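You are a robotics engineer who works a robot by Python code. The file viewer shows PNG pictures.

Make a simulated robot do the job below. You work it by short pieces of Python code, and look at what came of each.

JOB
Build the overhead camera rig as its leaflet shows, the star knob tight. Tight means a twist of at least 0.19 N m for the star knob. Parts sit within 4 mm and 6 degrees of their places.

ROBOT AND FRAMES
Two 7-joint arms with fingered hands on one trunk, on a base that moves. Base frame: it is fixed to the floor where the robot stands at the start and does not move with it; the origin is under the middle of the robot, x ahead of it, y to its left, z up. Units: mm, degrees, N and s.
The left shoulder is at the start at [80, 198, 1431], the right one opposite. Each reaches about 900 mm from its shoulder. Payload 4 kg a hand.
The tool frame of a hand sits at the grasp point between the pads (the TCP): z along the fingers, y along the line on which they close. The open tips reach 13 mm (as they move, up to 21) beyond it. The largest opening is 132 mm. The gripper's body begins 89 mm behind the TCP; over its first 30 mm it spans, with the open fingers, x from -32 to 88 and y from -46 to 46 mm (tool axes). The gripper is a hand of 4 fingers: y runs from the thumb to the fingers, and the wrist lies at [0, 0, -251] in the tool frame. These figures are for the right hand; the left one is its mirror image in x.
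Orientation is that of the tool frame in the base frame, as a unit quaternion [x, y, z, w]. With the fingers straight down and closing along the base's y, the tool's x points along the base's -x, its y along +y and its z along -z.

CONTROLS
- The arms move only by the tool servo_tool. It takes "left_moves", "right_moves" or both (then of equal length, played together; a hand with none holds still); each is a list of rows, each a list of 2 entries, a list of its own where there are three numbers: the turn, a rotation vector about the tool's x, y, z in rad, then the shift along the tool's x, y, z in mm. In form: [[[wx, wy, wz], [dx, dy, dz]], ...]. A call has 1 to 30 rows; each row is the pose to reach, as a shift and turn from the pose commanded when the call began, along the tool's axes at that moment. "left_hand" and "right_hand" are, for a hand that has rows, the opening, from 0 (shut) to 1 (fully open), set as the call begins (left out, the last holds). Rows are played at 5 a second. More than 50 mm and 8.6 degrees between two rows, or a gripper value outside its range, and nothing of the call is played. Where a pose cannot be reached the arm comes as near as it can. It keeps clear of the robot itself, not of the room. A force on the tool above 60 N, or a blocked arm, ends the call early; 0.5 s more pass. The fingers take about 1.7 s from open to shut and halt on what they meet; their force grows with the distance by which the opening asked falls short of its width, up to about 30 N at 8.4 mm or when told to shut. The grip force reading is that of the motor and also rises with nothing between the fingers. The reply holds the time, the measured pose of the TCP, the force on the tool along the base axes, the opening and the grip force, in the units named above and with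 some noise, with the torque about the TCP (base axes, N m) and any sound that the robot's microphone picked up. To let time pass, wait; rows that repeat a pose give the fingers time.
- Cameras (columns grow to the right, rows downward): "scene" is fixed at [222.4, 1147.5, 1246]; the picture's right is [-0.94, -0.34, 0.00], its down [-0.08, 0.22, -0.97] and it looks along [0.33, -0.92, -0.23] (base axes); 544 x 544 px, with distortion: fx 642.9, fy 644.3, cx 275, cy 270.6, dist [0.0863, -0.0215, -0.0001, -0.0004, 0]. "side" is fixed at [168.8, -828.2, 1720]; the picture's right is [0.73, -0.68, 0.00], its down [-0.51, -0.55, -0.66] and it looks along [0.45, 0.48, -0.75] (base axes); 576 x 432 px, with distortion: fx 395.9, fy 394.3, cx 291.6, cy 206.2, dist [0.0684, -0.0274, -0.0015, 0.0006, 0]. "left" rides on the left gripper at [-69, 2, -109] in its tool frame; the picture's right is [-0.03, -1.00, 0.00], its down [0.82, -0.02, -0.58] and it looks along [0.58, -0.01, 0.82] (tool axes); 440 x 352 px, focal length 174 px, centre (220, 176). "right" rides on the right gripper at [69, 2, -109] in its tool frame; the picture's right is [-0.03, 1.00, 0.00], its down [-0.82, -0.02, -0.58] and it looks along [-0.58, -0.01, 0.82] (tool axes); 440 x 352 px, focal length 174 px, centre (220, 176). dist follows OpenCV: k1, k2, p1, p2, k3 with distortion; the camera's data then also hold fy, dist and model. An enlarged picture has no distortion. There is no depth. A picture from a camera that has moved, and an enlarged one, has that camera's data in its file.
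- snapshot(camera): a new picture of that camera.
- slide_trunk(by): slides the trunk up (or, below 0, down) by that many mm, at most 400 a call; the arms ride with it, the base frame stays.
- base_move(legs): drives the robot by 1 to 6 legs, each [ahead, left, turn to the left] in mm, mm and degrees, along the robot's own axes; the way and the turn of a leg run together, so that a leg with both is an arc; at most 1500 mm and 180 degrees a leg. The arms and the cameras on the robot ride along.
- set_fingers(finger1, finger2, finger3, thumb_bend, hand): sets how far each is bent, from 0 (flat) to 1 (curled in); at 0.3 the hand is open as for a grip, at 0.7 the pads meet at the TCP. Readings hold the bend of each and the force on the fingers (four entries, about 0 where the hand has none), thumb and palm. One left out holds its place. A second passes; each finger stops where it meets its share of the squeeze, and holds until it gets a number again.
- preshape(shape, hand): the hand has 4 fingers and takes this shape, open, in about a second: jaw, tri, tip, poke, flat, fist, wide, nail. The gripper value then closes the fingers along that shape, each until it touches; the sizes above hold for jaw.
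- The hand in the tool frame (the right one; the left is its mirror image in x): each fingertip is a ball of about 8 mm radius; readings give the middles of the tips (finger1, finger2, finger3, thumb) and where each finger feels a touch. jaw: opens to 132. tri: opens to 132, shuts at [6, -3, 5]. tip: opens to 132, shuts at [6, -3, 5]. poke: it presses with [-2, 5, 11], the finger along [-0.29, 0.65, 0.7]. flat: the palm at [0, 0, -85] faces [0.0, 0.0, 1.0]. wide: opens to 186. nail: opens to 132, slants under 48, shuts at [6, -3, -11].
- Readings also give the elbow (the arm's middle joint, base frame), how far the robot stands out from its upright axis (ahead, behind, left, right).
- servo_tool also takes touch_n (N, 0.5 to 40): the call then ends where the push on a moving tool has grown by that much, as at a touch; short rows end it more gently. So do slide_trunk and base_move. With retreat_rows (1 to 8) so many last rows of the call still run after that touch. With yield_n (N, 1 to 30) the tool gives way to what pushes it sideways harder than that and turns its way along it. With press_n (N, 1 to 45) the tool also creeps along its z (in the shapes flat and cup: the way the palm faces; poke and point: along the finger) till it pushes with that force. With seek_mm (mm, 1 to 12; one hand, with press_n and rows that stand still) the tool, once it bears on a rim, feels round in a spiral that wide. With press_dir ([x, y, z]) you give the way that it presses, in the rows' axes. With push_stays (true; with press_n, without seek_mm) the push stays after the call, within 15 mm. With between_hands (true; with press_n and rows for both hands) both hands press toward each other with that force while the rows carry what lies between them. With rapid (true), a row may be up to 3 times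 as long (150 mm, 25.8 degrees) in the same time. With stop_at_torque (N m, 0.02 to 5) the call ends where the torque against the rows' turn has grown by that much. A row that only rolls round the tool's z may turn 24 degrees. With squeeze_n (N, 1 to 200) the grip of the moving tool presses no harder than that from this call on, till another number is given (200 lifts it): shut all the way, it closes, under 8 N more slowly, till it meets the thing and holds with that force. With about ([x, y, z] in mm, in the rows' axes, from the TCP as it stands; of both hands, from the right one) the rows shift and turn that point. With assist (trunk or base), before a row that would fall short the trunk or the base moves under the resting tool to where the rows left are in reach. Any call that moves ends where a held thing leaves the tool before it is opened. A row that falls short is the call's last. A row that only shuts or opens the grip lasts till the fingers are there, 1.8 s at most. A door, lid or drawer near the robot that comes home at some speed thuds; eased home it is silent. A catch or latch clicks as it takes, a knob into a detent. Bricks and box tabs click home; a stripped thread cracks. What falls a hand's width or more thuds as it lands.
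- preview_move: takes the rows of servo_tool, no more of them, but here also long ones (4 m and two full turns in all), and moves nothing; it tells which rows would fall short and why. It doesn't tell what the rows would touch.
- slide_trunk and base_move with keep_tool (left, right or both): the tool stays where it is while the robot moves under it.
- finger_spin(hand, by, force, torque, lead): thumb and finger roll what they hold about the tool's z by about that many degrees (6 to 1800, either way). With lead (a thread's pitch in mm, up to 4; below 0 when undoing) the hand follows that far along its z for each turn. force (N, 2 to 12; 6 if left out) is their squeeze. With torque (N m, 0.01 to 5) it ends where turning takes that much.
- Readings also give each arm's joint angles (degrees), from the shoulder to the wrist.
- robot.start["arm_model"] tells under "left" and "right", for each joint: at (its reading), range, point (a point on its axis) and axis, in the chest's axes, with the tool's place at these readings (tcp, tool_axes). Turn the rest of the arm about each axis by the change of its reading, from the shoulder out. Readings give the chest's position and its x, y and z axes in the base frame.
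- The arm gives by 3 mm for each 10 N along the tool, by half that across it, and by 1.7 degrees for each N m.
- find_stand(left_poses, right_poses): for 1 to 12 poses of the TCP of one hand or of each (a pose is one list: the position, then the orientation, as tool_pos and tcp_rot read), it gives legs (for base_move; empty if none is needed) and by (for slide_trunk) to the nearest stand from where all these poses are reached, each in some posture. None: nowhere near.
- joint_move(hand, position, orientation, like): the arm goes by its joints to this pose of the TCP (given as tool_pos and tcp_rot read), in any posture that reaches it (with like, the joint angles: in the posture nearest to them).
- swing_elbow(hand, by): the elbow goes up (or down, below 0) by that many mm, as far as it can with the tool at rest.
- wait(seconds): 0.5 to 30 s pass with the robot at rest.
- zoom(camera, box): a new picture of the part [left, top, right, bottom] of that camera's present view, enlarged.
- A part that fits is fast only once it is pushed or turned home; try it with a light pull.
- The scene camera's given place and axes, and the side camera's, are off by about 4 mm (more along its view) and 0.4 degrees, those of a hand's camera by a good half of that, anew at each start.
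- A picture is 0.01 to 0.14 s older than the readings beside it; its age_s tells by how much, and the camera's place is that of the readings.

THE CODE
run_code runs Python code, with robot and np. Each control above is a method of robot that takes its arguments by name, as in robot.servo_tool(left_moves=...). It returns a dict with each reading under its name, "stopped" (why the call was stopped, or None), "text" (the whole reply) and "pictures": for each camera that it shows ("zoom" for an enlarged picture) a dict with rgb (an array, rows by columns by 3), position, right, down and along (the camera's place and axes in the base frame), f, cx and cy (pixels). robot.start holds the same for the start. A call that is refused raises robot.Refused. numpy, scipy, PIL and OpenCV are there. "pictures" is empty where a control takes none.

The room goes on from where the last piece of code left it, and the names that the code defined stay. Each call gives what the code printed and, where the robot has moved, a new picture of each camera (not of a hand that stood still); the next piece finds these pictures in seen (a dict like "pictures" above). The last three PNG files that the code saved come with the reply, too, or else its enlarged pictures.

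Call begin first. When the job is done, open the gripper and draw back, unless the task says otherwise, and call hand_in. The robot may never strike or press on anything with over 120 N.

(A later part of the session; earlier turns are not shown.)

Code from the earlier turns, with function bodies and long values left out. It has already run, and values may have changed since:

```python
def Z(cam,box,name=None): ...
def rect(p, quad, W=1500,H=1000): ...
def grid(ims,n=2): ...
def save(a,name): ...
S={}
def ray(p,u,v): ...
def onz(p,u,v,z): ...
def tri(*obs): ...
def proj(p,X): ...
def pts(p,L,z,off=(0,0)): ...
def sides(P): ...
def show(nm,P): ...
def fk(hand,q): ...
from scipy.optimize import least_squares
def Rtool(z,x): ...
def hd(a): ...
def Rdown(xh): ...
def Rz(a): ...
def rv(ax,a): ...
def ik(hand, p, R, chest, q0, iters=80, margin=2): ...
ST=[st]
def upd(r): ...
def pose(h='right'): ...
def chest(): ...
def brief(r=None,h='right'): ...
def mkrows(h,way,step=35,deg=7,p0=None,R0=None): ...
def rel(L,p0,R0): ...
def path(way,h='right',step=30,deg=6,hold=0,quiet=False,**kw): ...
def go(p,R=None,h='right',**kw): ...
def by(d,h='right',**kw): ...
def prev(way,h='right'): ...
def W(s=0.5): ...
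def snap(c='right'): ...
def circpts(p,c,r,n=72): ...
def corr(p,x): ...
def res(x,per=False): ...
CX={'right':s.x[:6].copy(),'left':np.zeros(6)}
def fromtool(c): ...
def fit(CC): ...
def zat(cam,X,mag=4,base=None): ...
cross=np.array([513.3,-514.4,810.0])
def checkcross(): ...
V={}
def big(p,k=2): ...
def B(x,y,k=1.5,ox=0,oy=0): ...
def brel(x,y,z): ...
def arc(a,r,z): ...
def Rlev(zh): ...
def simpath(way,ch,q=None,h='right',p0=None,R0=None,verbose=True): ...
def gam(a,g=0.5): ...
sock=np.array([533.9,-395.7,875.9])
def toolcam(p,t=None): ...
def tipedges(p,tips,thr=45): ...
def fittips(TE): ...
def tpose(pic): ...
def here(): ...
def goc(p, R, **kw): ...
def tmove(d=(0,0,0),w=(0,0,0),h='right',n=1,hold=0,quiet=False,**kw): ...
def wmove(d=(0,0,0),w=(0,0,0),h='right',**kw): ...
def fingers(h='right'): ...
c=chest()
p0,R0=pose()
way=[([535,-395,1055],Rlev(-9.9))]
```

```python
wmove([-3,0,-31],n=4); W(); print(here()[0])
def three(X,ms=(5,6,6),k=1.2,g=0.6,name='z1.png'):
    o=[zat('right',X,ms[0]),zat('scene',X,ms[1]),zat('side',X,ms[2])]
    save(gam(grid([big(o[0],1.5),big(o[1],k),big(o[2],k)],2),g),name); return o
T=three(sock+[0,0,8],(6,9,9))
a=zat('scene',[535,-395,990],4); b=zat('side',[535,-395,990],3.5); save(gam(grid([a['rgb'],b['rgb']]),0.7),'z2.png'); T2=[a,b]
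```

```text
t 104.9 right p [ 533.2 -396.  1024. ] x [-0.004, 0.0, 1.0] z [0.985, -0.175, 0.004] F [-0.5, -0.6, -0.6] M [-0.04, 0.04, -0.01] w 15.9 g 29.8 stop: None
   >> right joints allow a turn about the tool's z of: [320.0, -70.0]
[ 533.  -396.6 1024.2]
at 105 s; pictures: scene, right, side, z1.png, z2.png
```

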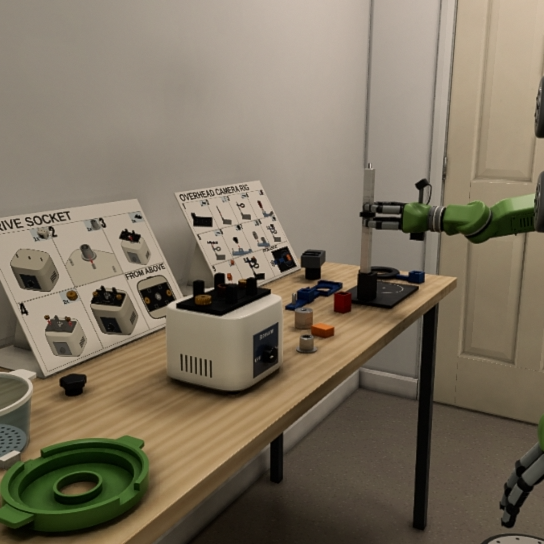

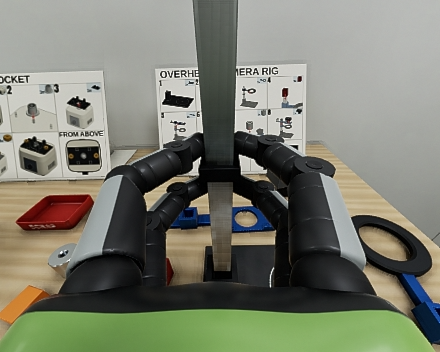

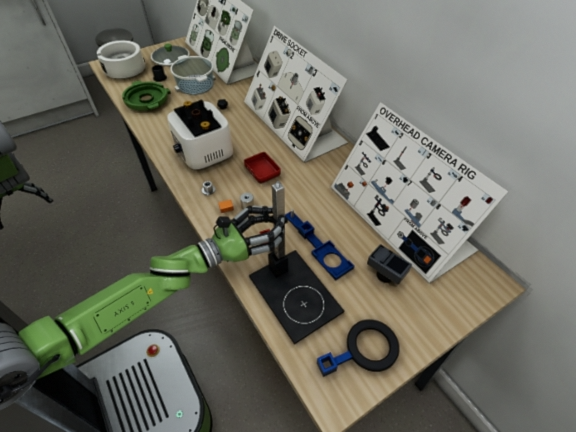

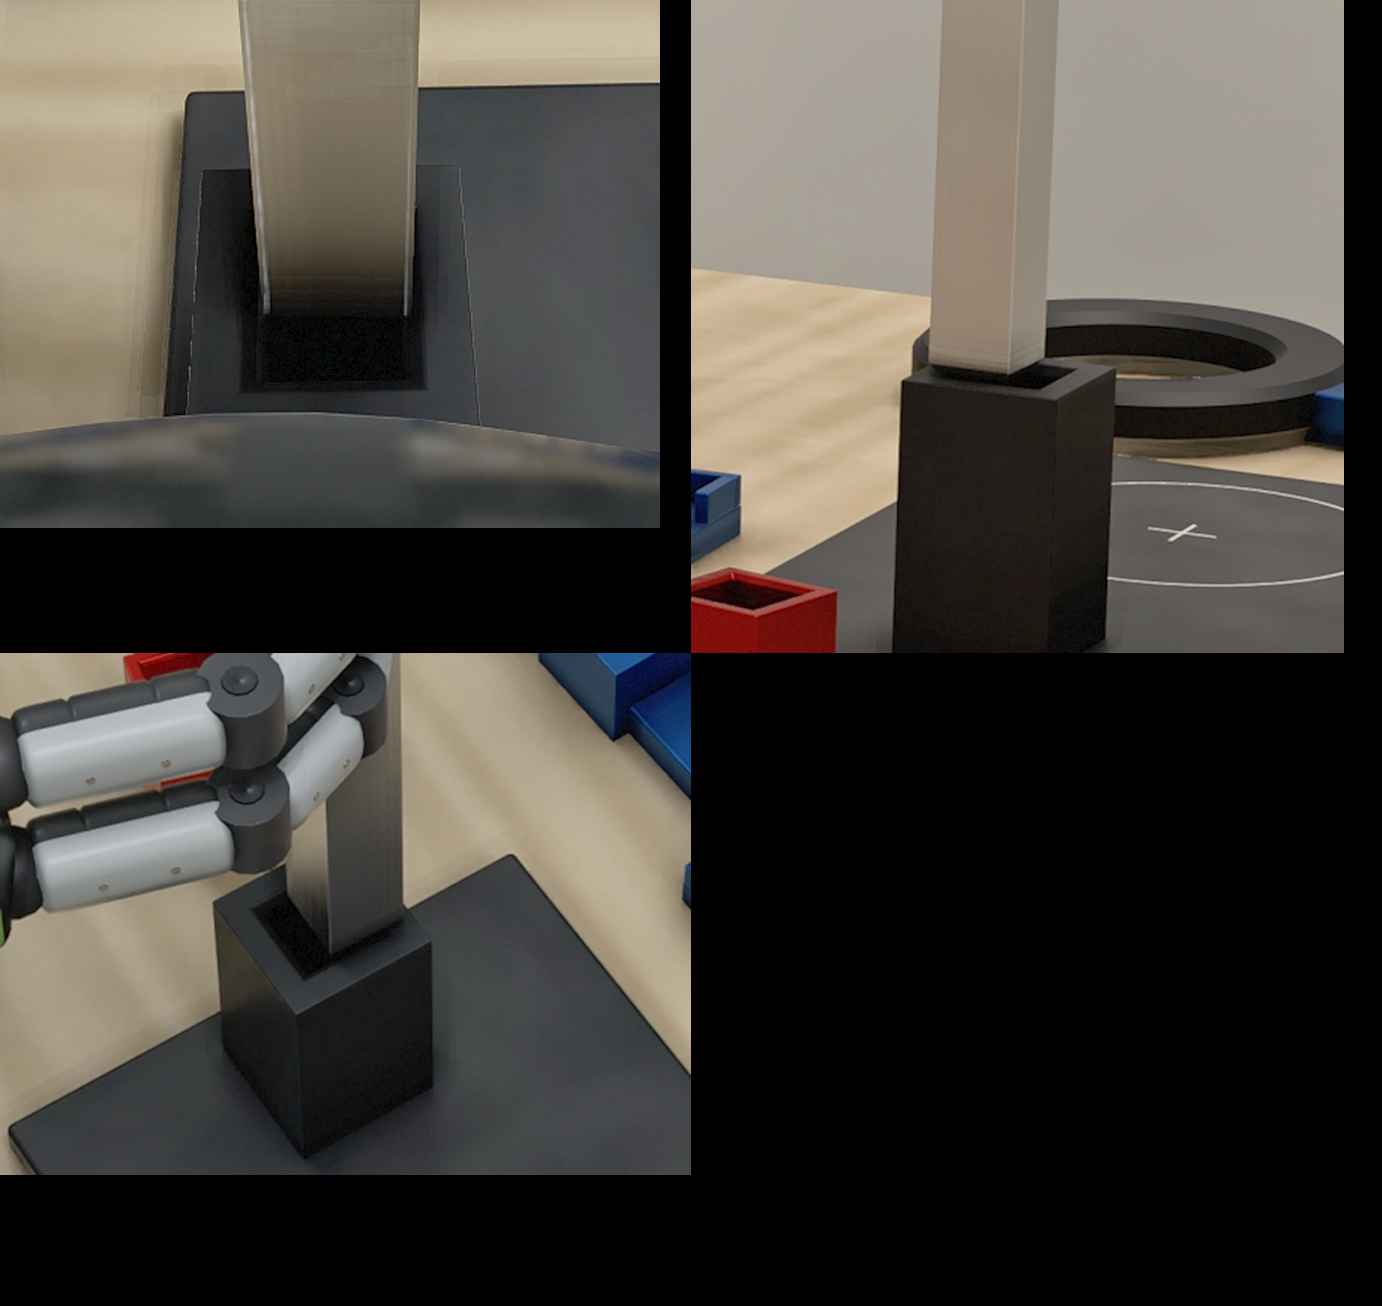

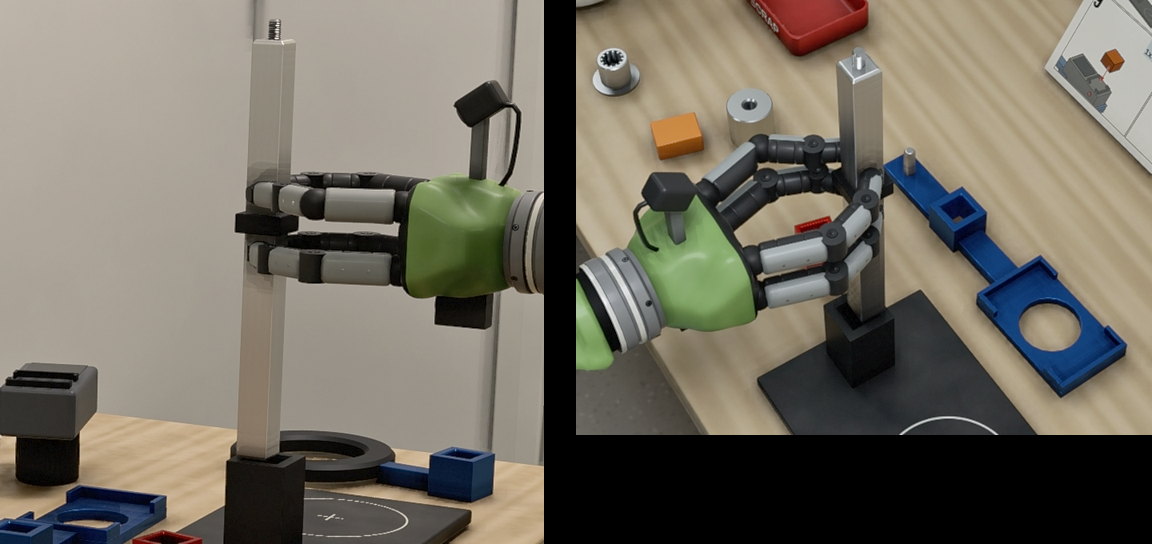

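```python
U,Vv,Zz=hd(-9.9),hd(80.1),np.array([0,0,1.])
def sk(u,v,z): return np.array([sock[0],sock[1],0])+u*U+v*Vv+z*Zz
def tosk(X): X=np.array(X); d=X-[sock[0],sock[1],0]; return np.array([d@U,d@Vv,d[2]])
h_=18.8
obs={'scene':[(T[1],B(902,381,1.2,691),sk(h_,h_,875.9)),(T[1],B(1058,400,1.2,691),sk(-h_,h_,875.9)),(T[1],B(1116,367,1.2,691),sk(-h_,-h_,875.9)),(T[1],B(1182,533,1.2,691),cross)],
'side':[(T[2],B(214,903,1.2,0,653),sk(-h_,h_,875.9)),(T[2],B(297,1014,1.2,0,653),sk(-h_,-h_,875.9)),(T[2],B(431,941,1.2,0,653),sk(h_,-h_,875.9)),(T[2],B(305,1158,1.2,0,653),sk(-h_,-h_,810)),(S['base'],(324,277),cross)]}
for cam in obs:
    def res(x):
        o=[]
        for p,uv,X in obs[cam]:
            q=corr(p,x); o+=list((proj(q,X)-uv)/p['f']*np.linalg.norm(X-p['position']))
        return np.r_[np.array(o)/0.4,x[:3]/[4,4,8],x[3:]/0.4]
    s=least_squares(res,np.zeros(6)); print(cam,np.round(s.x,2).tolist(),np.round(s.fun[:-6]*0.4,2).tolist()); CX[cam]=s.x
t1,t2=corr(T[1],CX['scene']),corr(T[2],CX['side'])
# column foot corner (-u,+v) / (-u,-v)
a,e=tri((t1,*B(1009,374,1.2,691)),(T[0],*B(263,316))); print('foot -u+v',tosk(a),e)
a,e=tri((t2,*B(330,955,1.2,0,653)),(T[0],*B(411,315)),(t1,*B(1045,358,1.2,691))); print('foot -u-v',tosk(a),e)
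print([tosk(onz(t2,*B(x,y,1.2,0,653),882)) for x,y in [(330,955),(403,916)]],[tosk(onz(t1,*B(x,y,1.2,691),882)) for x,y in [(929,365),(1009,374)]])
a,e=tri((corr(T2[0],CX['scene']),276,20),(corr(T2[1],CX['side']),859-576,52)); print('stud top',tosk(a),e)
print('socket far corners by hand cam',[tosk(onz(T[0],*B(x,y),875.9)) for x,y in [(202,170),(461,167)]])
```

```text
scene [-1.7, -2.38, -2.81, 0.03, 0.12, 0.07] [0.04, -0.08, -0.32, -0.06, 0.08, -0.17, 0.18, 0.29]
side [2.3, -1.44, -11.86, -0.17, 0.2, -0.14] [0.04, -0.27, -0.03, 0.0, 0.12, -0.15, -0.25, 0.46, 0.15, -0.06]
foot -u+v [ -2.7   9.2 878.2] [0.6 0.6]
foot -u-v [ -3.7 -10.5 878.3] [0.6 1.3 0.7]
[array([ -5.6, -12.5, 882. ]), array([ 14.7, -12.7, 882. ])] [array([  9.7,  25.6, 882. ]), array([ -9.4,  24.9, 882. ])]
stud top [   5.    -2.3 1145.1] [1.1 1.1]
socket far corners by hand cam [array([ 20.5,  19. , 875.9]), array([ 20.1, -19.2, 875.9])]
at 105 s; pictures: none, as the robot has not moved
```

```python
wmove(-6.0*U+0.9*Vv+[0,0,1],n=2,hold=1); W(); print(tosk(here()[0]),tosk(pose()[0]))
T=three(sock+[0,0,8],(6,9,9))
```

```text
t 106.1 right p [ 526.7 -394.1 1022.9] x [-0.003, 0.0, 1.0] z [0.984, -0.178, 0.003] F [0.1, -0.1, -1.4] M [-0.03, 0.01, -0.01] w 15.9 g 30.0 stop: None
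   >> right joints allow a turn about the tool's z of: [320.0, -70.0]
[  -4.9   -0.3 1022.8] [  -7.3    0.4 1023.1]
at 107 s; pictures: scene, right, side, z1.png
```

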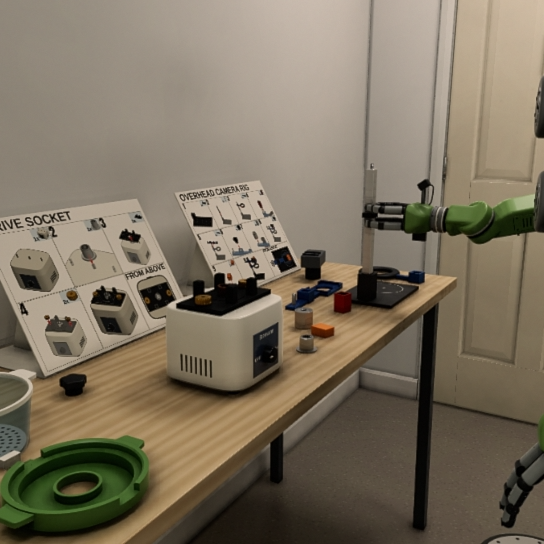

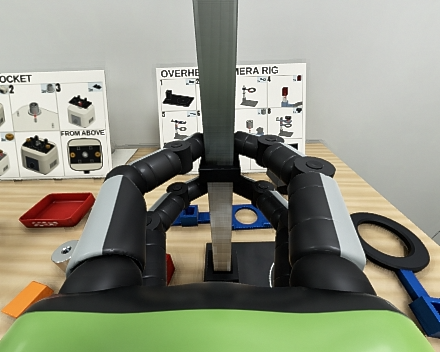

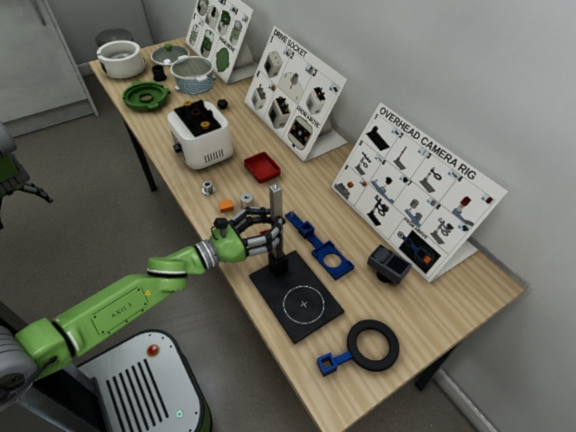

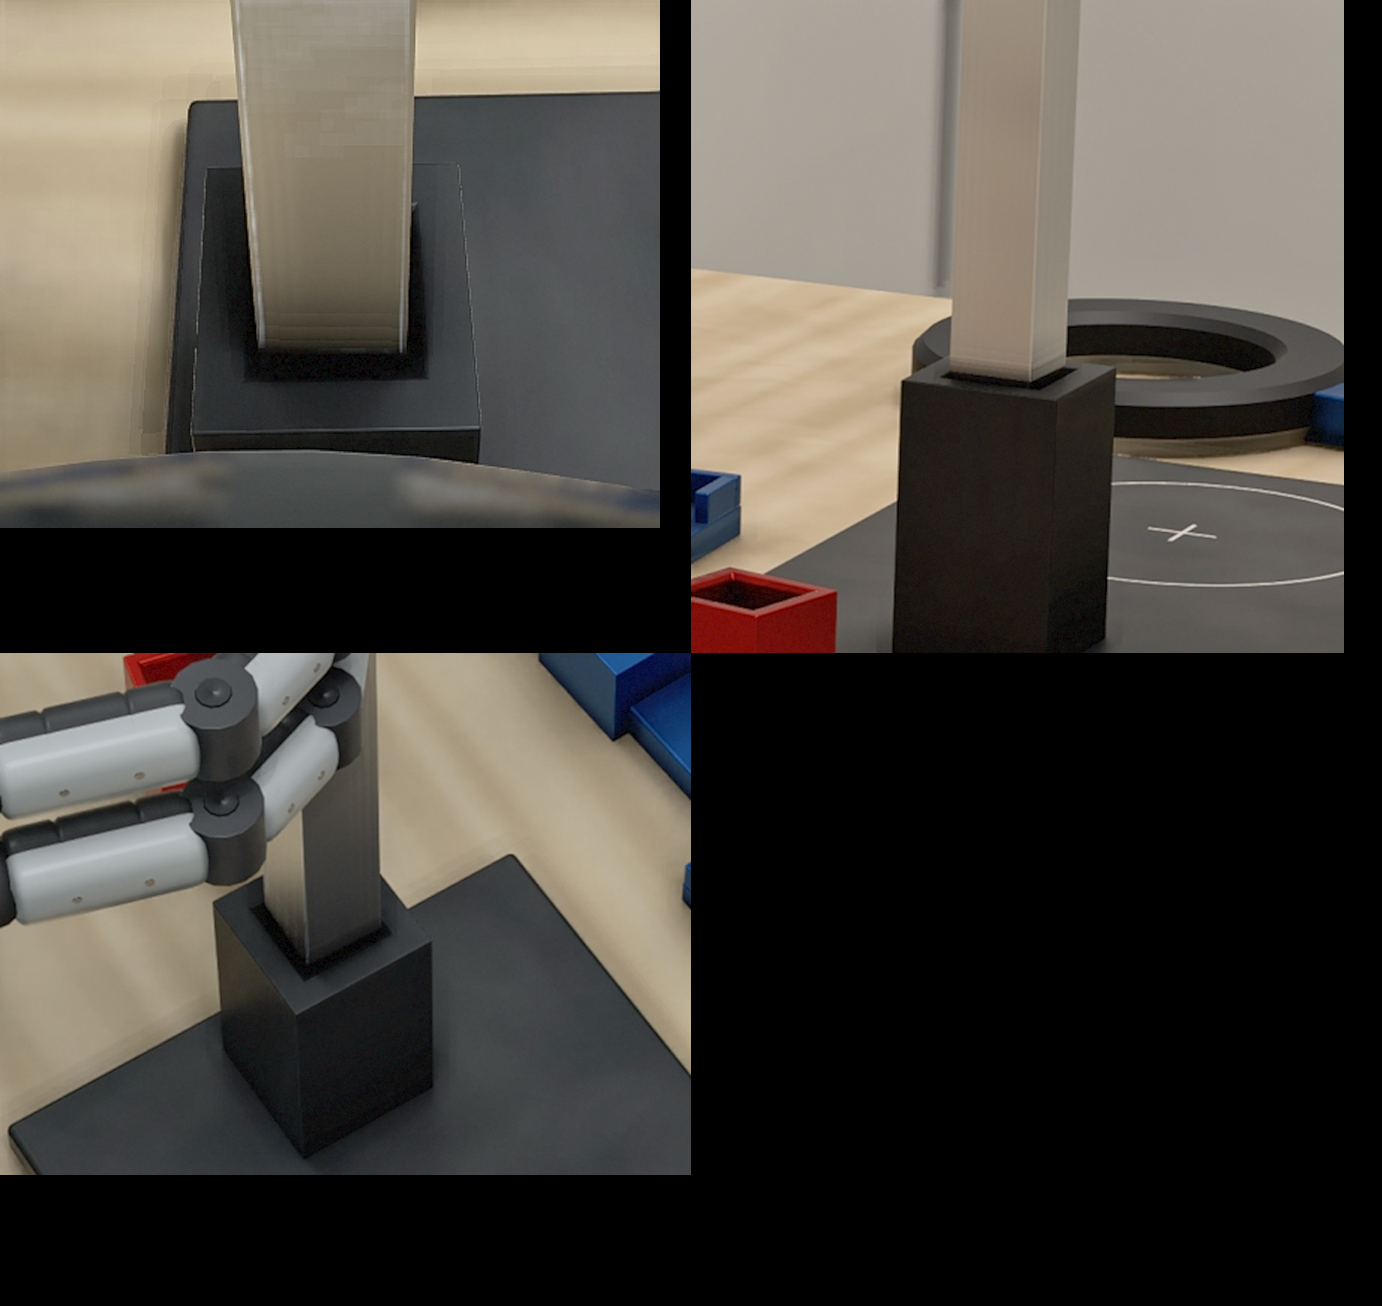

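```python
def fsk(h='right'):
    s=ST[0]; F=np.array(s.get(h+'_mean force',s[h+'_force'])); M=np.array(s[h+'_moment'])
    return 'pos %s F %s M %s'%(tosk(s[h+'_tool_pos']),np.round([F@U,F@Vv,F[2]],1).tolist(),np.round([M@U,M@Vv,M[2]],2).tolist())
for d in (8,10,15):
    r=wmove([0,0,-d],n=4,touch_n=6,quiet=True); W(); print(fsk())
    if r['stopped']: break
```

```text
pos [  -8.9    0.3 1015.4] F [-0.3, -0.1, -0.9] M [0.01, 0.02, 0.01]
pos [  -7.7    1.1 1005.4] F [-0.5, -1.0, -0.5] M [-0.12, 0.01, 0.04]
pos [ -8.    0.4 991.2] F [-0.0, -0.1, 0.0] M [-0.05, -0.01, 0.07]
at 112 s; pictures: scene, right, side
```

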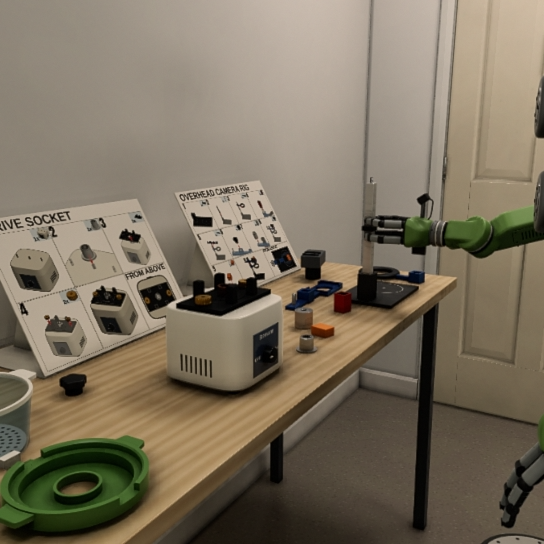

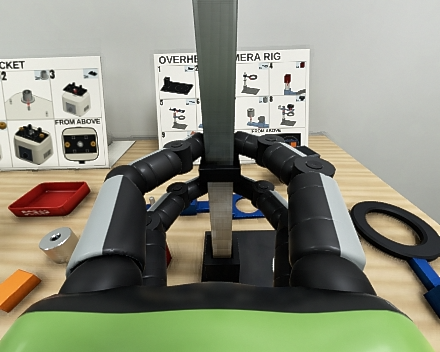

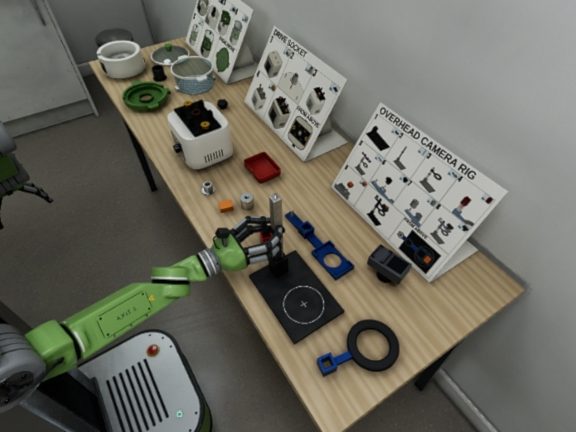

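```python
for d in (15,12,8,6):
    r=wmove([0,0,-d],n=5,touch_n=8,quiet=True); W(); print(fsk())
    if r['stopped']: break
```

```text
pos [ -7.2   0.4 975.7] F [0.3, 1.1, -0.8] M [-0.04, 0.0, 0.08]
pos [ -8.1   0.5 964.8] F [-0.2, 0.8, 0.5] M [-0.09, -0.02, 0.09]
pos [ -7.8   2.  959.7] F [-0.1, 1.2, 6.2] M [-0.13, 0.01, 0.1]
t 119.7 right p [ 527.  -392.5  959.8] x [-0.008, 0.001, 1.0] z [0.985, -0.172, 0.008] F [-0.9, 1.0, 3.1] M [-0.14, 0.07, 0.04] w 15.6 g 30.6 stop: stopped in row 5 (right hand): the force on the tool changed by as much as was asked; the commanded pose now lies on the row's line, as far along as the tool got
   >> right joints allow a turn about the tool's z of: [290.0, -60.0]
   >> stopped in row 5 (right hand): the force on the tool changed by as much as was asked; the commanded pose now lies on the row's line, as far along as the tool got
pos [ -7.    0.7 959.3] F [-0.9, 0.0, 3.2] M [-0.21, 0.02, 0.05]
at 120 s; pictures: scene, right, side
```

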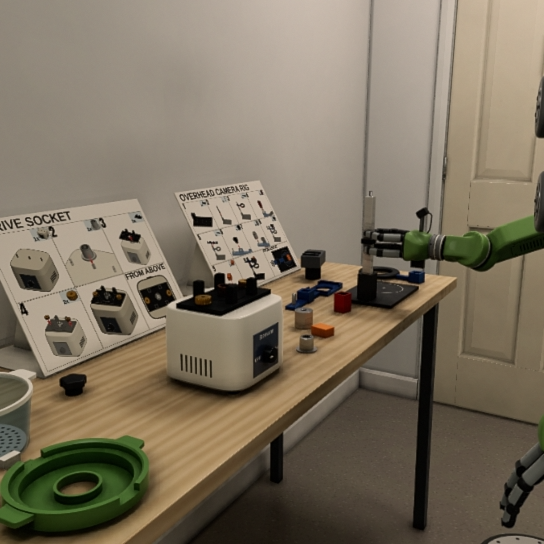

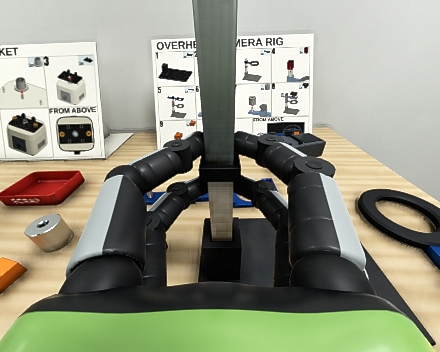

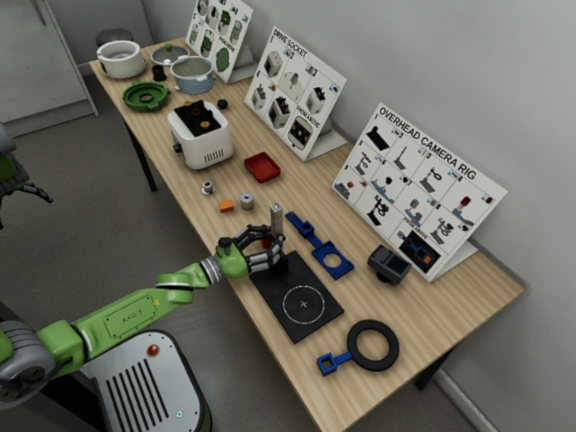

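```python
for i in range(2):
    r=wmove([0,0,-1.8],n=2,hold=2,quiet=True); print(fsk(), r['text'].split('\n')[-1][:100])
fingers()
```

```text
pos [ -7.    0.7 959.2] F [-1.6, 0.6, 6.1] M [-0.16, 0.04, 0.07] chest axes: [[0.9847, -0.1741, 0.0007], [0.1741, 0.9847, -0.0009], [-0.0005, 0.001, 1.0]]
pos [ -7.1   0.8 959.2] F [-1.2, 0.6, 9.7] M [-0.14, 0.07, 0.06] chest axes: [[0.9847, -0.174, 0.001], [0.174, 0.9847, -0.0011], [-0.0008, 0.0013, 1.0]]
tips [[19.0, 15.5, 4.1], [-18.6, 15.7, 3.1], [-18.4, -13.9, 3.7], [17.8, -14.5, 4.4]] ff [26.2, 29.7, 28.1, 0.0, 28.6, 0.0] bend [0.66, 0.66, 0.67, 0.66] w 15.4
at 122 s; pictures: scene, right, side
```

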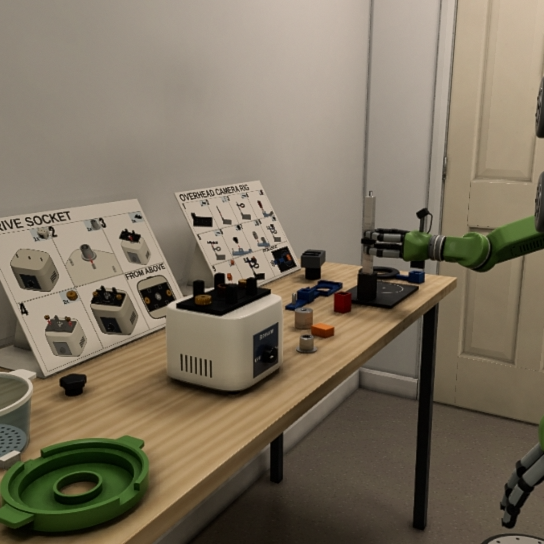

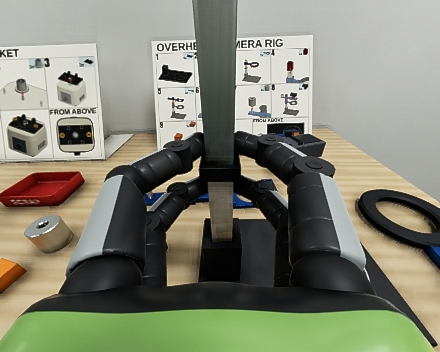

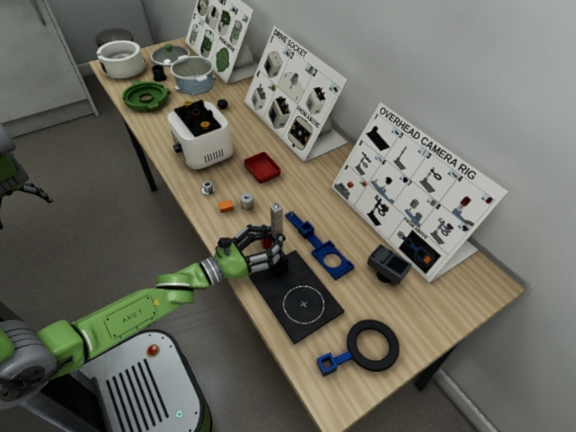

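```python
r=wmove([0,0,-4],n=3,hold=2); print(fsk())
r=wmove([0,0,8],n=3,hold=2,quiet=True); print(fsk())
tmove(hold=4,right_hand=0.5); print(fsk())
tmove([0,0,-70],n=5)
T=[zat('scene',sk(0,0,950),3.5),zat('side',sk(0,0,950),3.5)]; save(gam(grid([t['rgb'] for t in T]),0.7),'z1.png')
```

```text
t 123.1 right p [ 527.  -393.6  959. ] x [-0.018, 0.0, 1.0] z [0.985, -0.173, 0.018] F [-2.88, 0.25, 16.45] M [-0.08, 0.09, 0.02] w 15.4 g 29.9 stop: None
   >> right joints allow a turn about the tool's z of: [290.0, -60.0]
pos [ -7.2   0.9 959. ] F [-2.9, -0.2, 16.4] M [-0.09, 0.07, 0.02]
pos [ -7.1   0.8 959.5] F [-0.9, 0.7, 3.9] M [-0.06, -0.0, 0.05]
t 126.6 right p [ 527.5 -393.1  956.8] x [-0.005, -0.005, 1.0] z [0.985, -0.175, 0.004] F [-0.07, 0.23, 0.86] M [0.02, -0.01, 0.03] w 65.4 g 0.2 stop: None
   >> right joints allow a turn about the tool's z of: [290.0, -60.0]
pos [ -6.8   1.5 956.8] F [-0.1, 0.2, 0.9] M [0.02, -0.01, 0.03]
t 128.1 right p [ 458.4 -381.4  958.6] x [-0.002, -0.003, 1.0] z [0.985, -0.175, 0.001] F [-0.5, -0.4, 0.7] M [0.0, 0.01, 0.0] w 65.4 g 0.1 stop: None
   >> right joints allow a turn about the tool's z of: [290.0, -60.0]
at 128 s; pictures: scene, right, side, z1.png
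```

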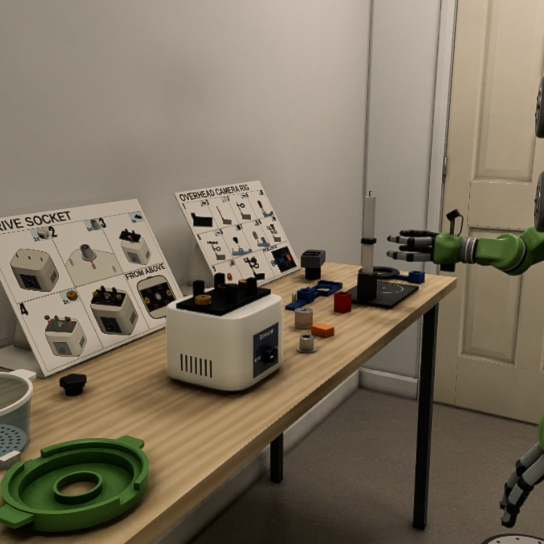

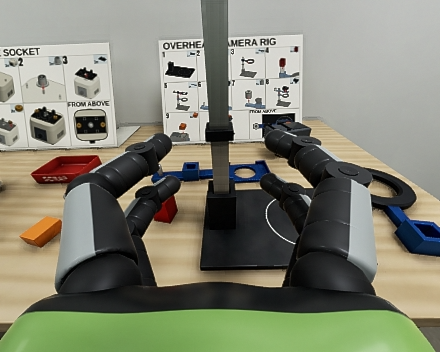

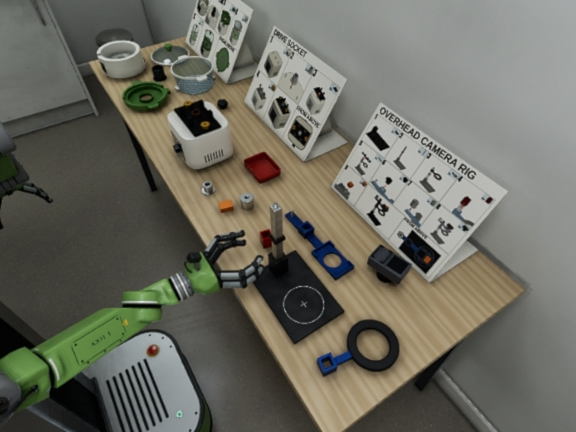

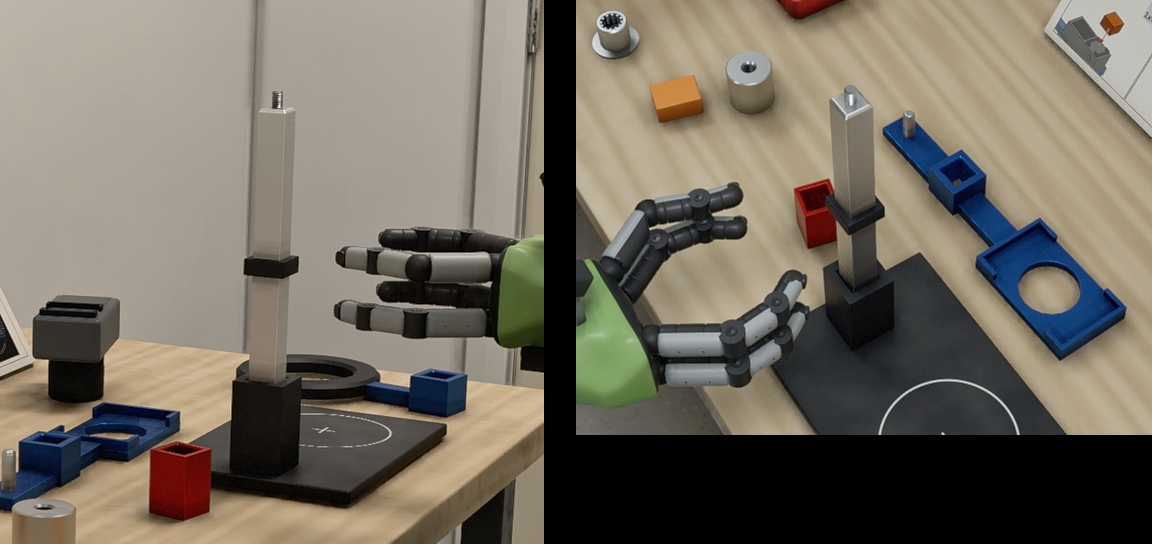

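```python
a,e=tri((T[0],278,92),(T[1],851-576,90)); print('stud top',tosk(a),e)
tmove([0,60,-20],n=4); W()
V['r1']=zat('right',[560,-692,810],3.5); V['r2']=zat('right',[447,-650,815],3.5); V['r3']=zat('scene',[500,-670,815],8); V['r4']=zat('side',[510,-675,815],5.5)
save(gam(grid([big(V['r1'],1.5),big(V['r2'],1.5),big(V['r3'],1.2),big(V['r4'],1.2)]),0.6),'z1.png')
```

```text
stud top [  -0.2    0.5 1079.3] [0.7 0.7]
t 130.6 right p [ 428.8 -438.1  958.4] x [-0.002, -0.003, 1.0] z [0.985, -0.172, 0.001] F [0.0, -0.7, 0.9] M [0.0, 0.04, -0.02] w 65.4 g 0.0 stop: None
   >> right joints allow a turn about the tool's z of: [250.0, -100.0]
at 131 s; pictures: scene, right, side, z1.png
```

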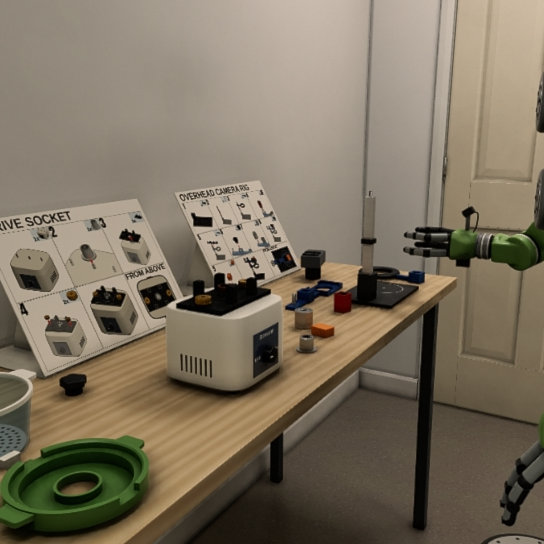

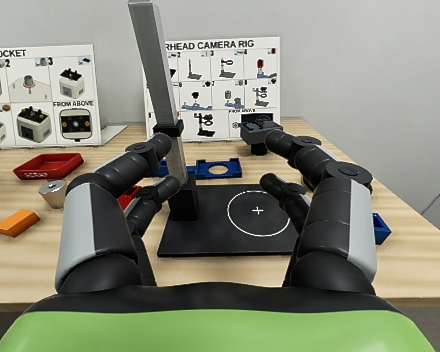

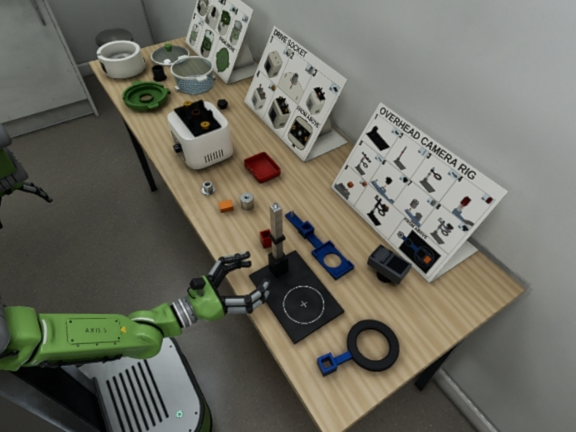

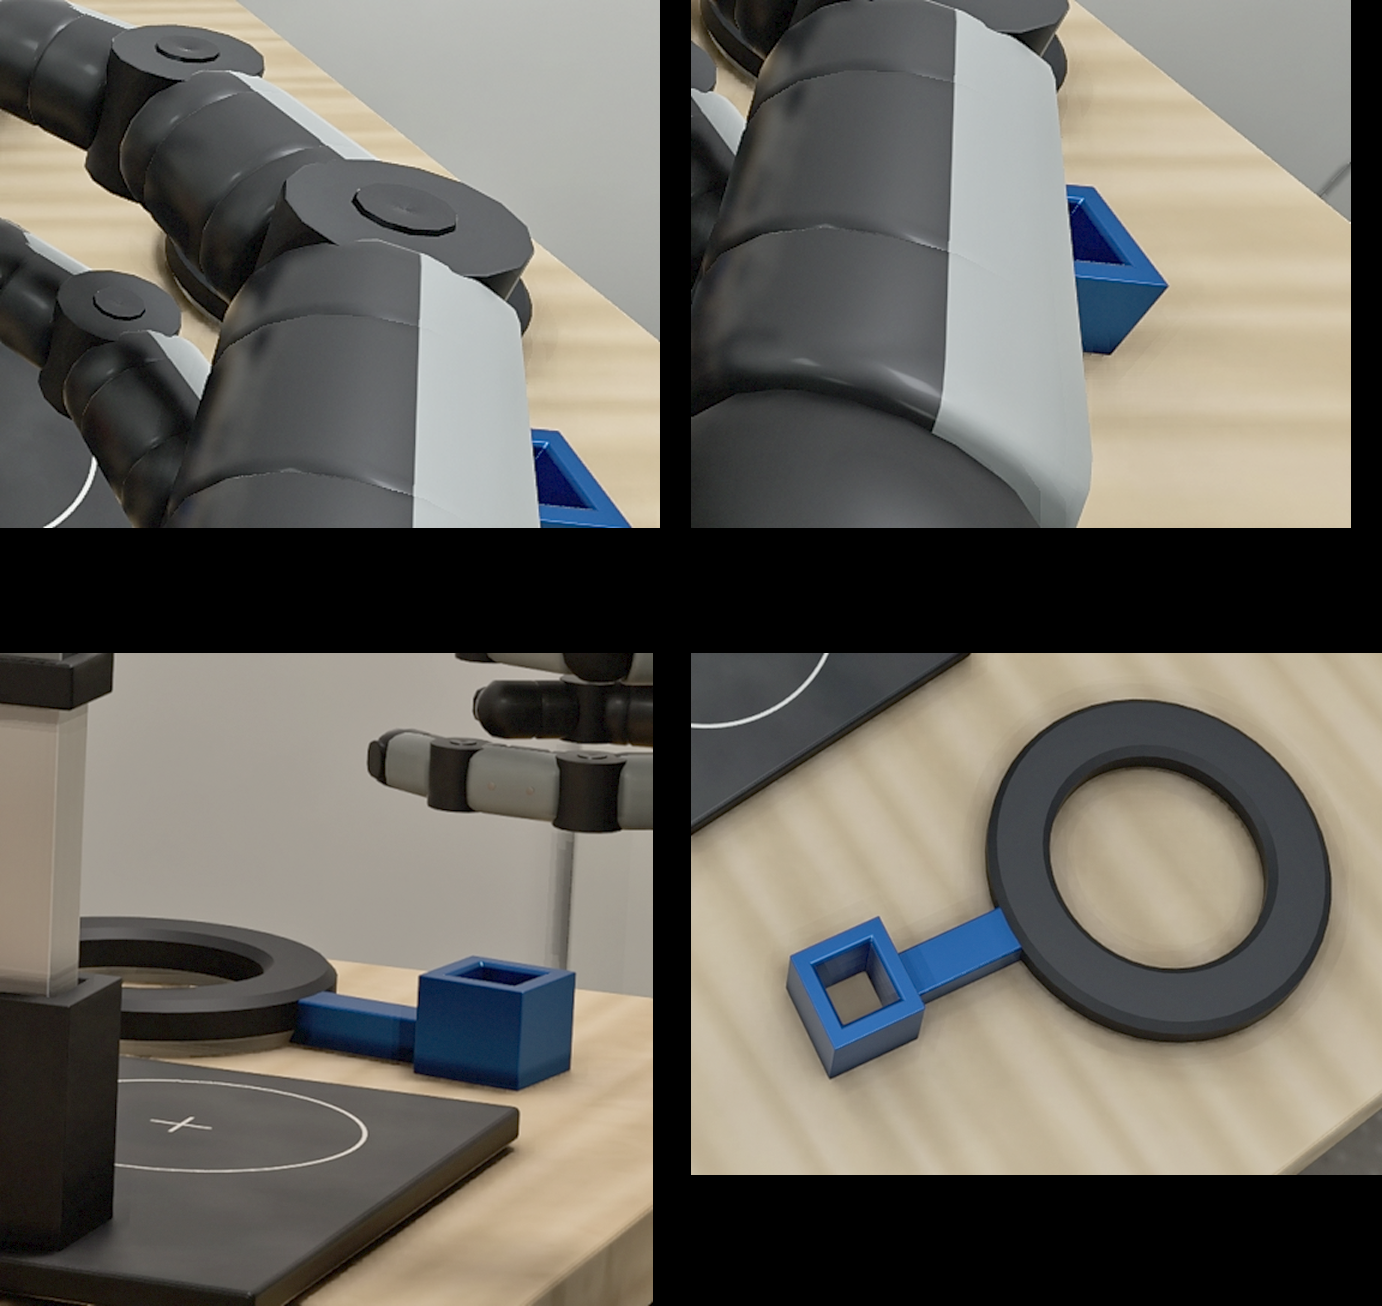

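```python
way=[([430,-560,990],Rlev(-10)),([440,-620,970],Rdown(170))]
prev(way)
path(way,step=25,deg=5,right_hand=1.0)
r=upd(robot.base_move(legs=[[60,-30,0]])); brief(); print(chest())
go([480,-665,920],Rdown(160)); W()
V['r1']=zat('right',[560,-692,810],3); V['r2']=zat('right',[447,-650,815],5)
go([500,-665,920],Rdown(100)); W()
V['r3']=zat('right',[560,-692,810],2.6); V['r4']=zat('right',[447,-650,815],5)
save(gam(grid([big(V[k],1.5) for k in ('r1','r2','r3','r4')]),0.6),'z1.png')
```

```text
right hand would fall short: row 1, 2, 3, 4 (row 1: joint 3, 4, 5 at its end (1 is at the shoulder); short by 58.0 mm and 0.0 degrees; another posture of the arm reaches the last pose; with assist the robot looks for a place from which the rows are in reach)
right fingertips at the last pose, as now bent (base frame): [[428.0, -577.0, 962.0], [463.0, -583.0, 962.0], [449.0, -664.0, 962.0], [414.0, -657.0, 962.0]]
Traceback (most recent call last):
  File "code40", line 4, in <module>
    path(way,step=25,deg=5,right_hand=1.0)
    ~~~~^^^^^^^^^^^^^^^^^^^^^^^^^^^^^^^^^^
  File "code8", line 34, in path
    r=upd(robot.servo_tool(**{h+'_moves':rel(part,p0,R0)},**kw))
          ~~~~~~~~~~~~~~~~^^^^^^^^^^^^^^^^^^^^^^^^^^^^^^^^^^^^^
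Refused: row 1 steps farther than a row can; nothing moved
at 133 s; pictures: scene, right, side
```

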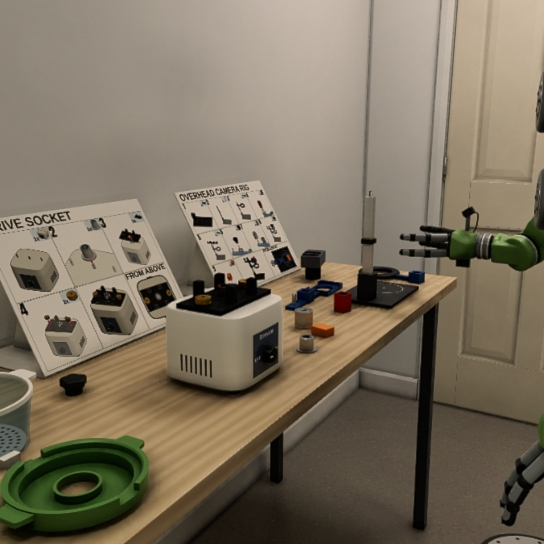

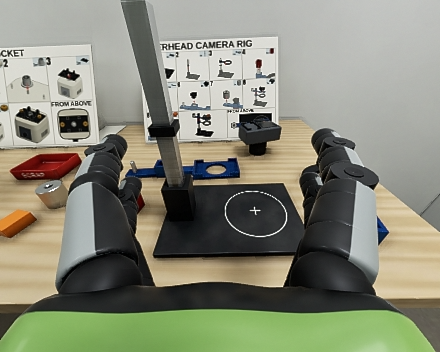

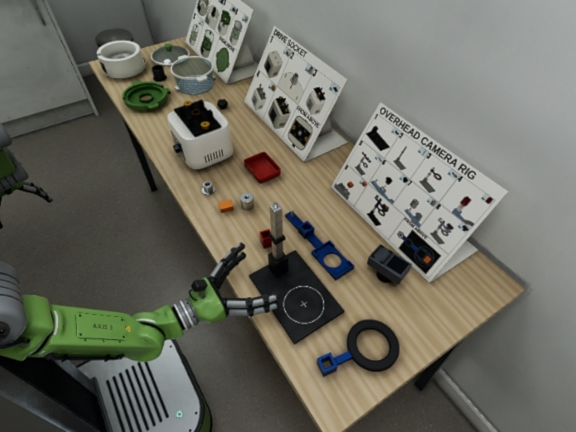

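```python
print(ST[0]['text'])
def path(way,h='right',step=30,deg=6,hold=0,quiet=False,check=True,**kw):
    if check:
        p0,R0=pose(h); Lp=mkrows(h,way,80,20)
        t=robot.preview_move(**{h+'_moves':rel(Lp[:30],p0,R0)})['text']
        if 'every row is in reach' not in t: raise RuntimeError(t)
    L=mkrows(h,way,step,deg); L+= [L[-1]]*hold
    while L:
        p0,R0=pose(h); part,L=L[:30],L[30:]
        r=upd(robot.servo_tool(**{h+'_moves':rel(part,p0,R0)},**kw))
        if r['stopped'] or 'out of reach' in r['text']:
            brief(r,h)
            if 'touch_n' in kw and r['stopped']: return r
            raise RuntimeError('stopped')
    if not quiet: brief(r,h)
    return r
for way in ([([440,-438,1000],Rdown(170))],[([450,-430,1000],Rlev(-10)),([440,-500,1000],Rdown(170))],[([440,-450,980],Rlev(-10)@rv([0,1,0],30)),([440,-600,970],Rdown(170))]):
    prev(way)
```

```text
time: 132.7
left_tool_pos: [120.3, 341.0, 763.2]
left_tcp_rot: [0.727, -0.686, -0.002, -0.003]
left_force: [-0.4, -0.2, 0.1]
left_moment: [0.01, 0.03, 0.02]
left_width: 131.7
left_finger_force: 0.0
left_shape: jaw
left_bend: [0.3, 0.3, 0.3, 0.3]
left_finger forces: [0.1, 0.0, 0.1, 0.1, 0.0, 0.0]
left_fingertips: [[-18.2, 74.4, 5.1], [17.9, 74.3, 4.5], [18.0, -75.0, 5.0], [-18.1, -73.4, 5.8]]
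left_joint angles: [103.3, -16.4, 34.7, 57.6, 153.6, 90.0, -116.6]
left_elbow: [135.8, 49.6, 1121.6]
right_tool_pos: [427.8, -443.5, 959.0]
right_tcp_rot: [0.703, -0.064, 0.706, 0.06]
right_force: [0.3, -0.8, 1.0]
right_moment: [-0.03, 0.01, 0.02]
right_width: 132.0
right_finger_force: 0.1
right_shape: jaw
right_bend: [0.3, 0.3, 0.3, 0.3]
right_finger forces: [0.0, 0.0, 0.0, 0.0, 0.1, 0.1]
right_fingertips: [[17.3, 74.5, 5.0], [-18.2, 73.7, 4.5], [-18.4, -74.0, 5.3], [17.5, -72.8, 5.3]]
right_joint angles: [2.2, -61.8, 93.4, 2.9, -164.9, -65.4, -70.4]
right_elbow: [39.1, -371.8, 1230.2]
right hand out of reach, approached as far as the arm can: row 1 (row 1: joint 3, 4, 5 at its end (1 is at the shoulder); short by 16.0 mm and 0.0 degrees)
right joints allow a turn about the tool's z of: [240.0, -100.0]
trunk travel left (down, up): [-842.0, -2.0]
robot x, y, heading: [24.1, -166.9, -10.0]
stands out: [460.0, 275.0, 611.0, 285.0]
chest position: [25.6, -166.7, 1434.4]
chest axes: [[0.9847, -0.174, 0.0001], [0.174, 0.9847, -0.0006], [0.0, 0.0006, 1.0]]
every row is in reach
right fingertips at the last pose, as now bent (base frame): [[435.0, -361.0, 994.0], [470.0, -368.0, 994.0], [444.0, -513.0, 995.0], [409.0, -507.0, 994.0]]
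right hand would fall short: row 1, 2 (row 1: joint 2, 3 at its end (1 is at the shoulder); short by 24.0 mm and 0.0 degrees; another posture of the arm reaches the last pose; with assist the robot looks for a place from which the rows are in reach)
right fingertips at the last pose, as now bent (base frame): [[435.0, -423.0, 994.0], [470.0, -430.0, 994.0], [444.0, -575.0, 995.0], [409.0, -569.0, 994.0]]
every row is in reach
right fingertips at the last pose, as now bent (base frame): [[435.0, -523.0, 965.0], [470.0, -530.0, 965.0], [444.0, -675.0, 965.0], [408.0, -669.0, 964.0]]
at 133 s; pictures: scene, side
```

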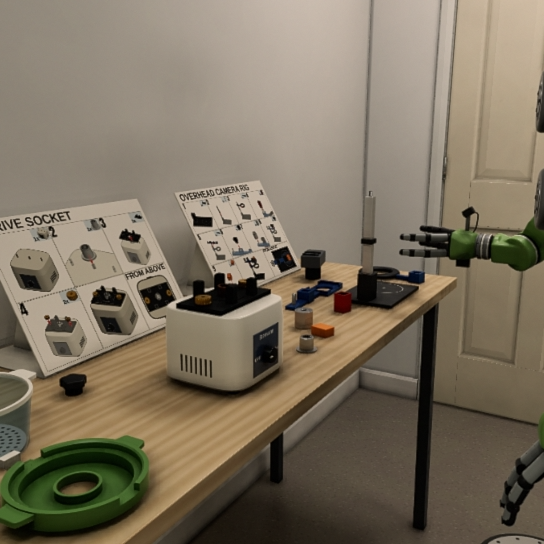

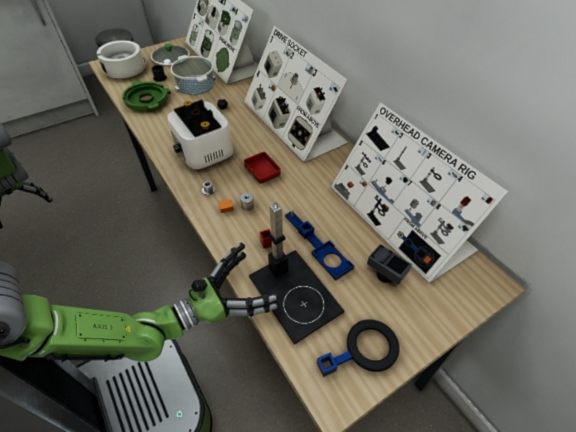

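```python
path([([425,-438,1000],Rdown(170))],step=20,deg=4,right_hand=0.7); print(ST[0]['right_joint angles'])
```

```text
t 142.6 right p [ 425.8 -438.4  999.1] x [-0.985, 0.173, 0.004] z [-0.004, 0.0, -1.0] F [-0.4, -0.2, -0.4] M [0.04, -0.04, 0.01] w 91.2 g 0.0 stop: None
   >> right joints allow a turn about the tool's z of: [210.0, -150.0]
[0.0, -36.6, 91.0, 51.1, 49.7, -134.0, -40.3]
at 143 s; pictures: scene, right, side
```

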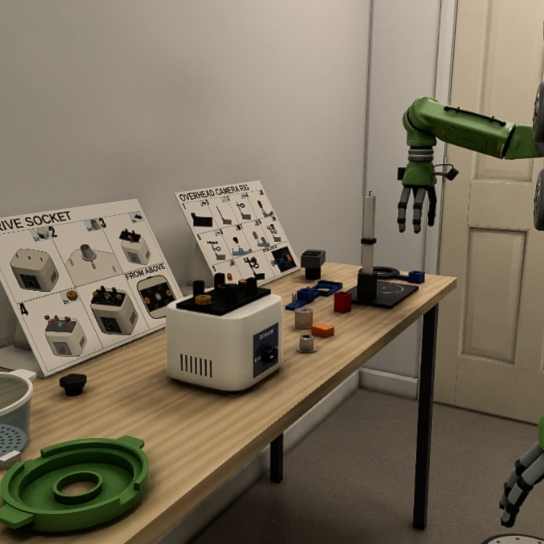

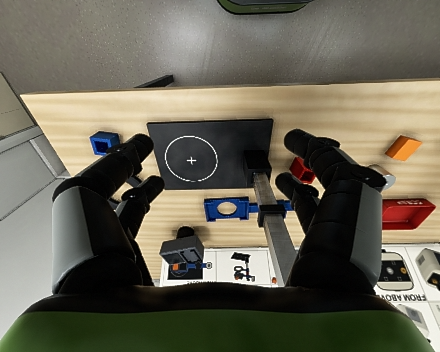

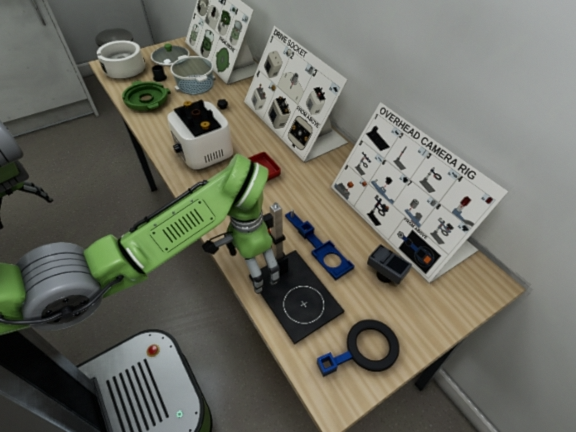

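```python
go([420,-600,970],Rdown(170),right_hand=1.0)
r=upd(robot.base_move(legs=[[60,-30,0]])); brief(); print(chest())
go([490,-665,920],Rdown(160)); W()
V['r1']=zat('right',[560,-692,810],3); V['r2']=zat('right',[447,-650,815],5)
go([500,-665,920],Rdown(100)); W()
V['r3']=zat('right',[560,-692,810],2.6); V['r4']=zat('right',[447,-650,815],5)
save(gam(grid([big(V[k],1.5) for k in ('r1','r2','r3','r4')]),0.6),'z1.png')
```

```text
t 144.9 right p [ 416.9 -600.1  971.8] x [-0.985, 0.171, -0.002] z [0.002, 0.004, -1.0] F [0.5, -0.1, -0.6] M [0.02, -0.01, 0.03] w 131.4 g 0.1 stop: None
   >> right joints allow a turn about the tool's z of: [240.0, -130.0]
t 146.6 right p [ 473.5 -641.7  968.2] x [-0.985, 0.171, 0.004] z [-0.004, 0.004, -1.0] F [0.1, -0.3, 0.5] M [0.02, 0.02, 0.0] w 131.4 g 0.1 stop: None
(83.3, -211.3, 1403.9, np.float64(-10.020924699528974))
t 147.5 right p [ 489.3 -662.4  923.8] x [-0.939, 0.343, 0.001] z [0.001, 0.004, -1.0] F [-0.8, 0.0, -0.1] M [0.02, -0.03, 0.04] w 131.4 g 0.2 stop: None
   >> right joints allow a turn about the tool's z of: [240.0, -120.0]
t 150.4 right p [ 500.2 -664.8  920.7] x [-0.18, 0.984, -0.001] z [-0.004, -0.002, -1.0] F [-0.4, -0.3, -0.6] M [0.02, 0.0, 0.0] w 131.4 g 0.0 stop: None
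   >> right joints allow a turn about the tool's z of: [180.0, -170.0]
at 151 s; pictures: scene, right, left, side, z1.png
```

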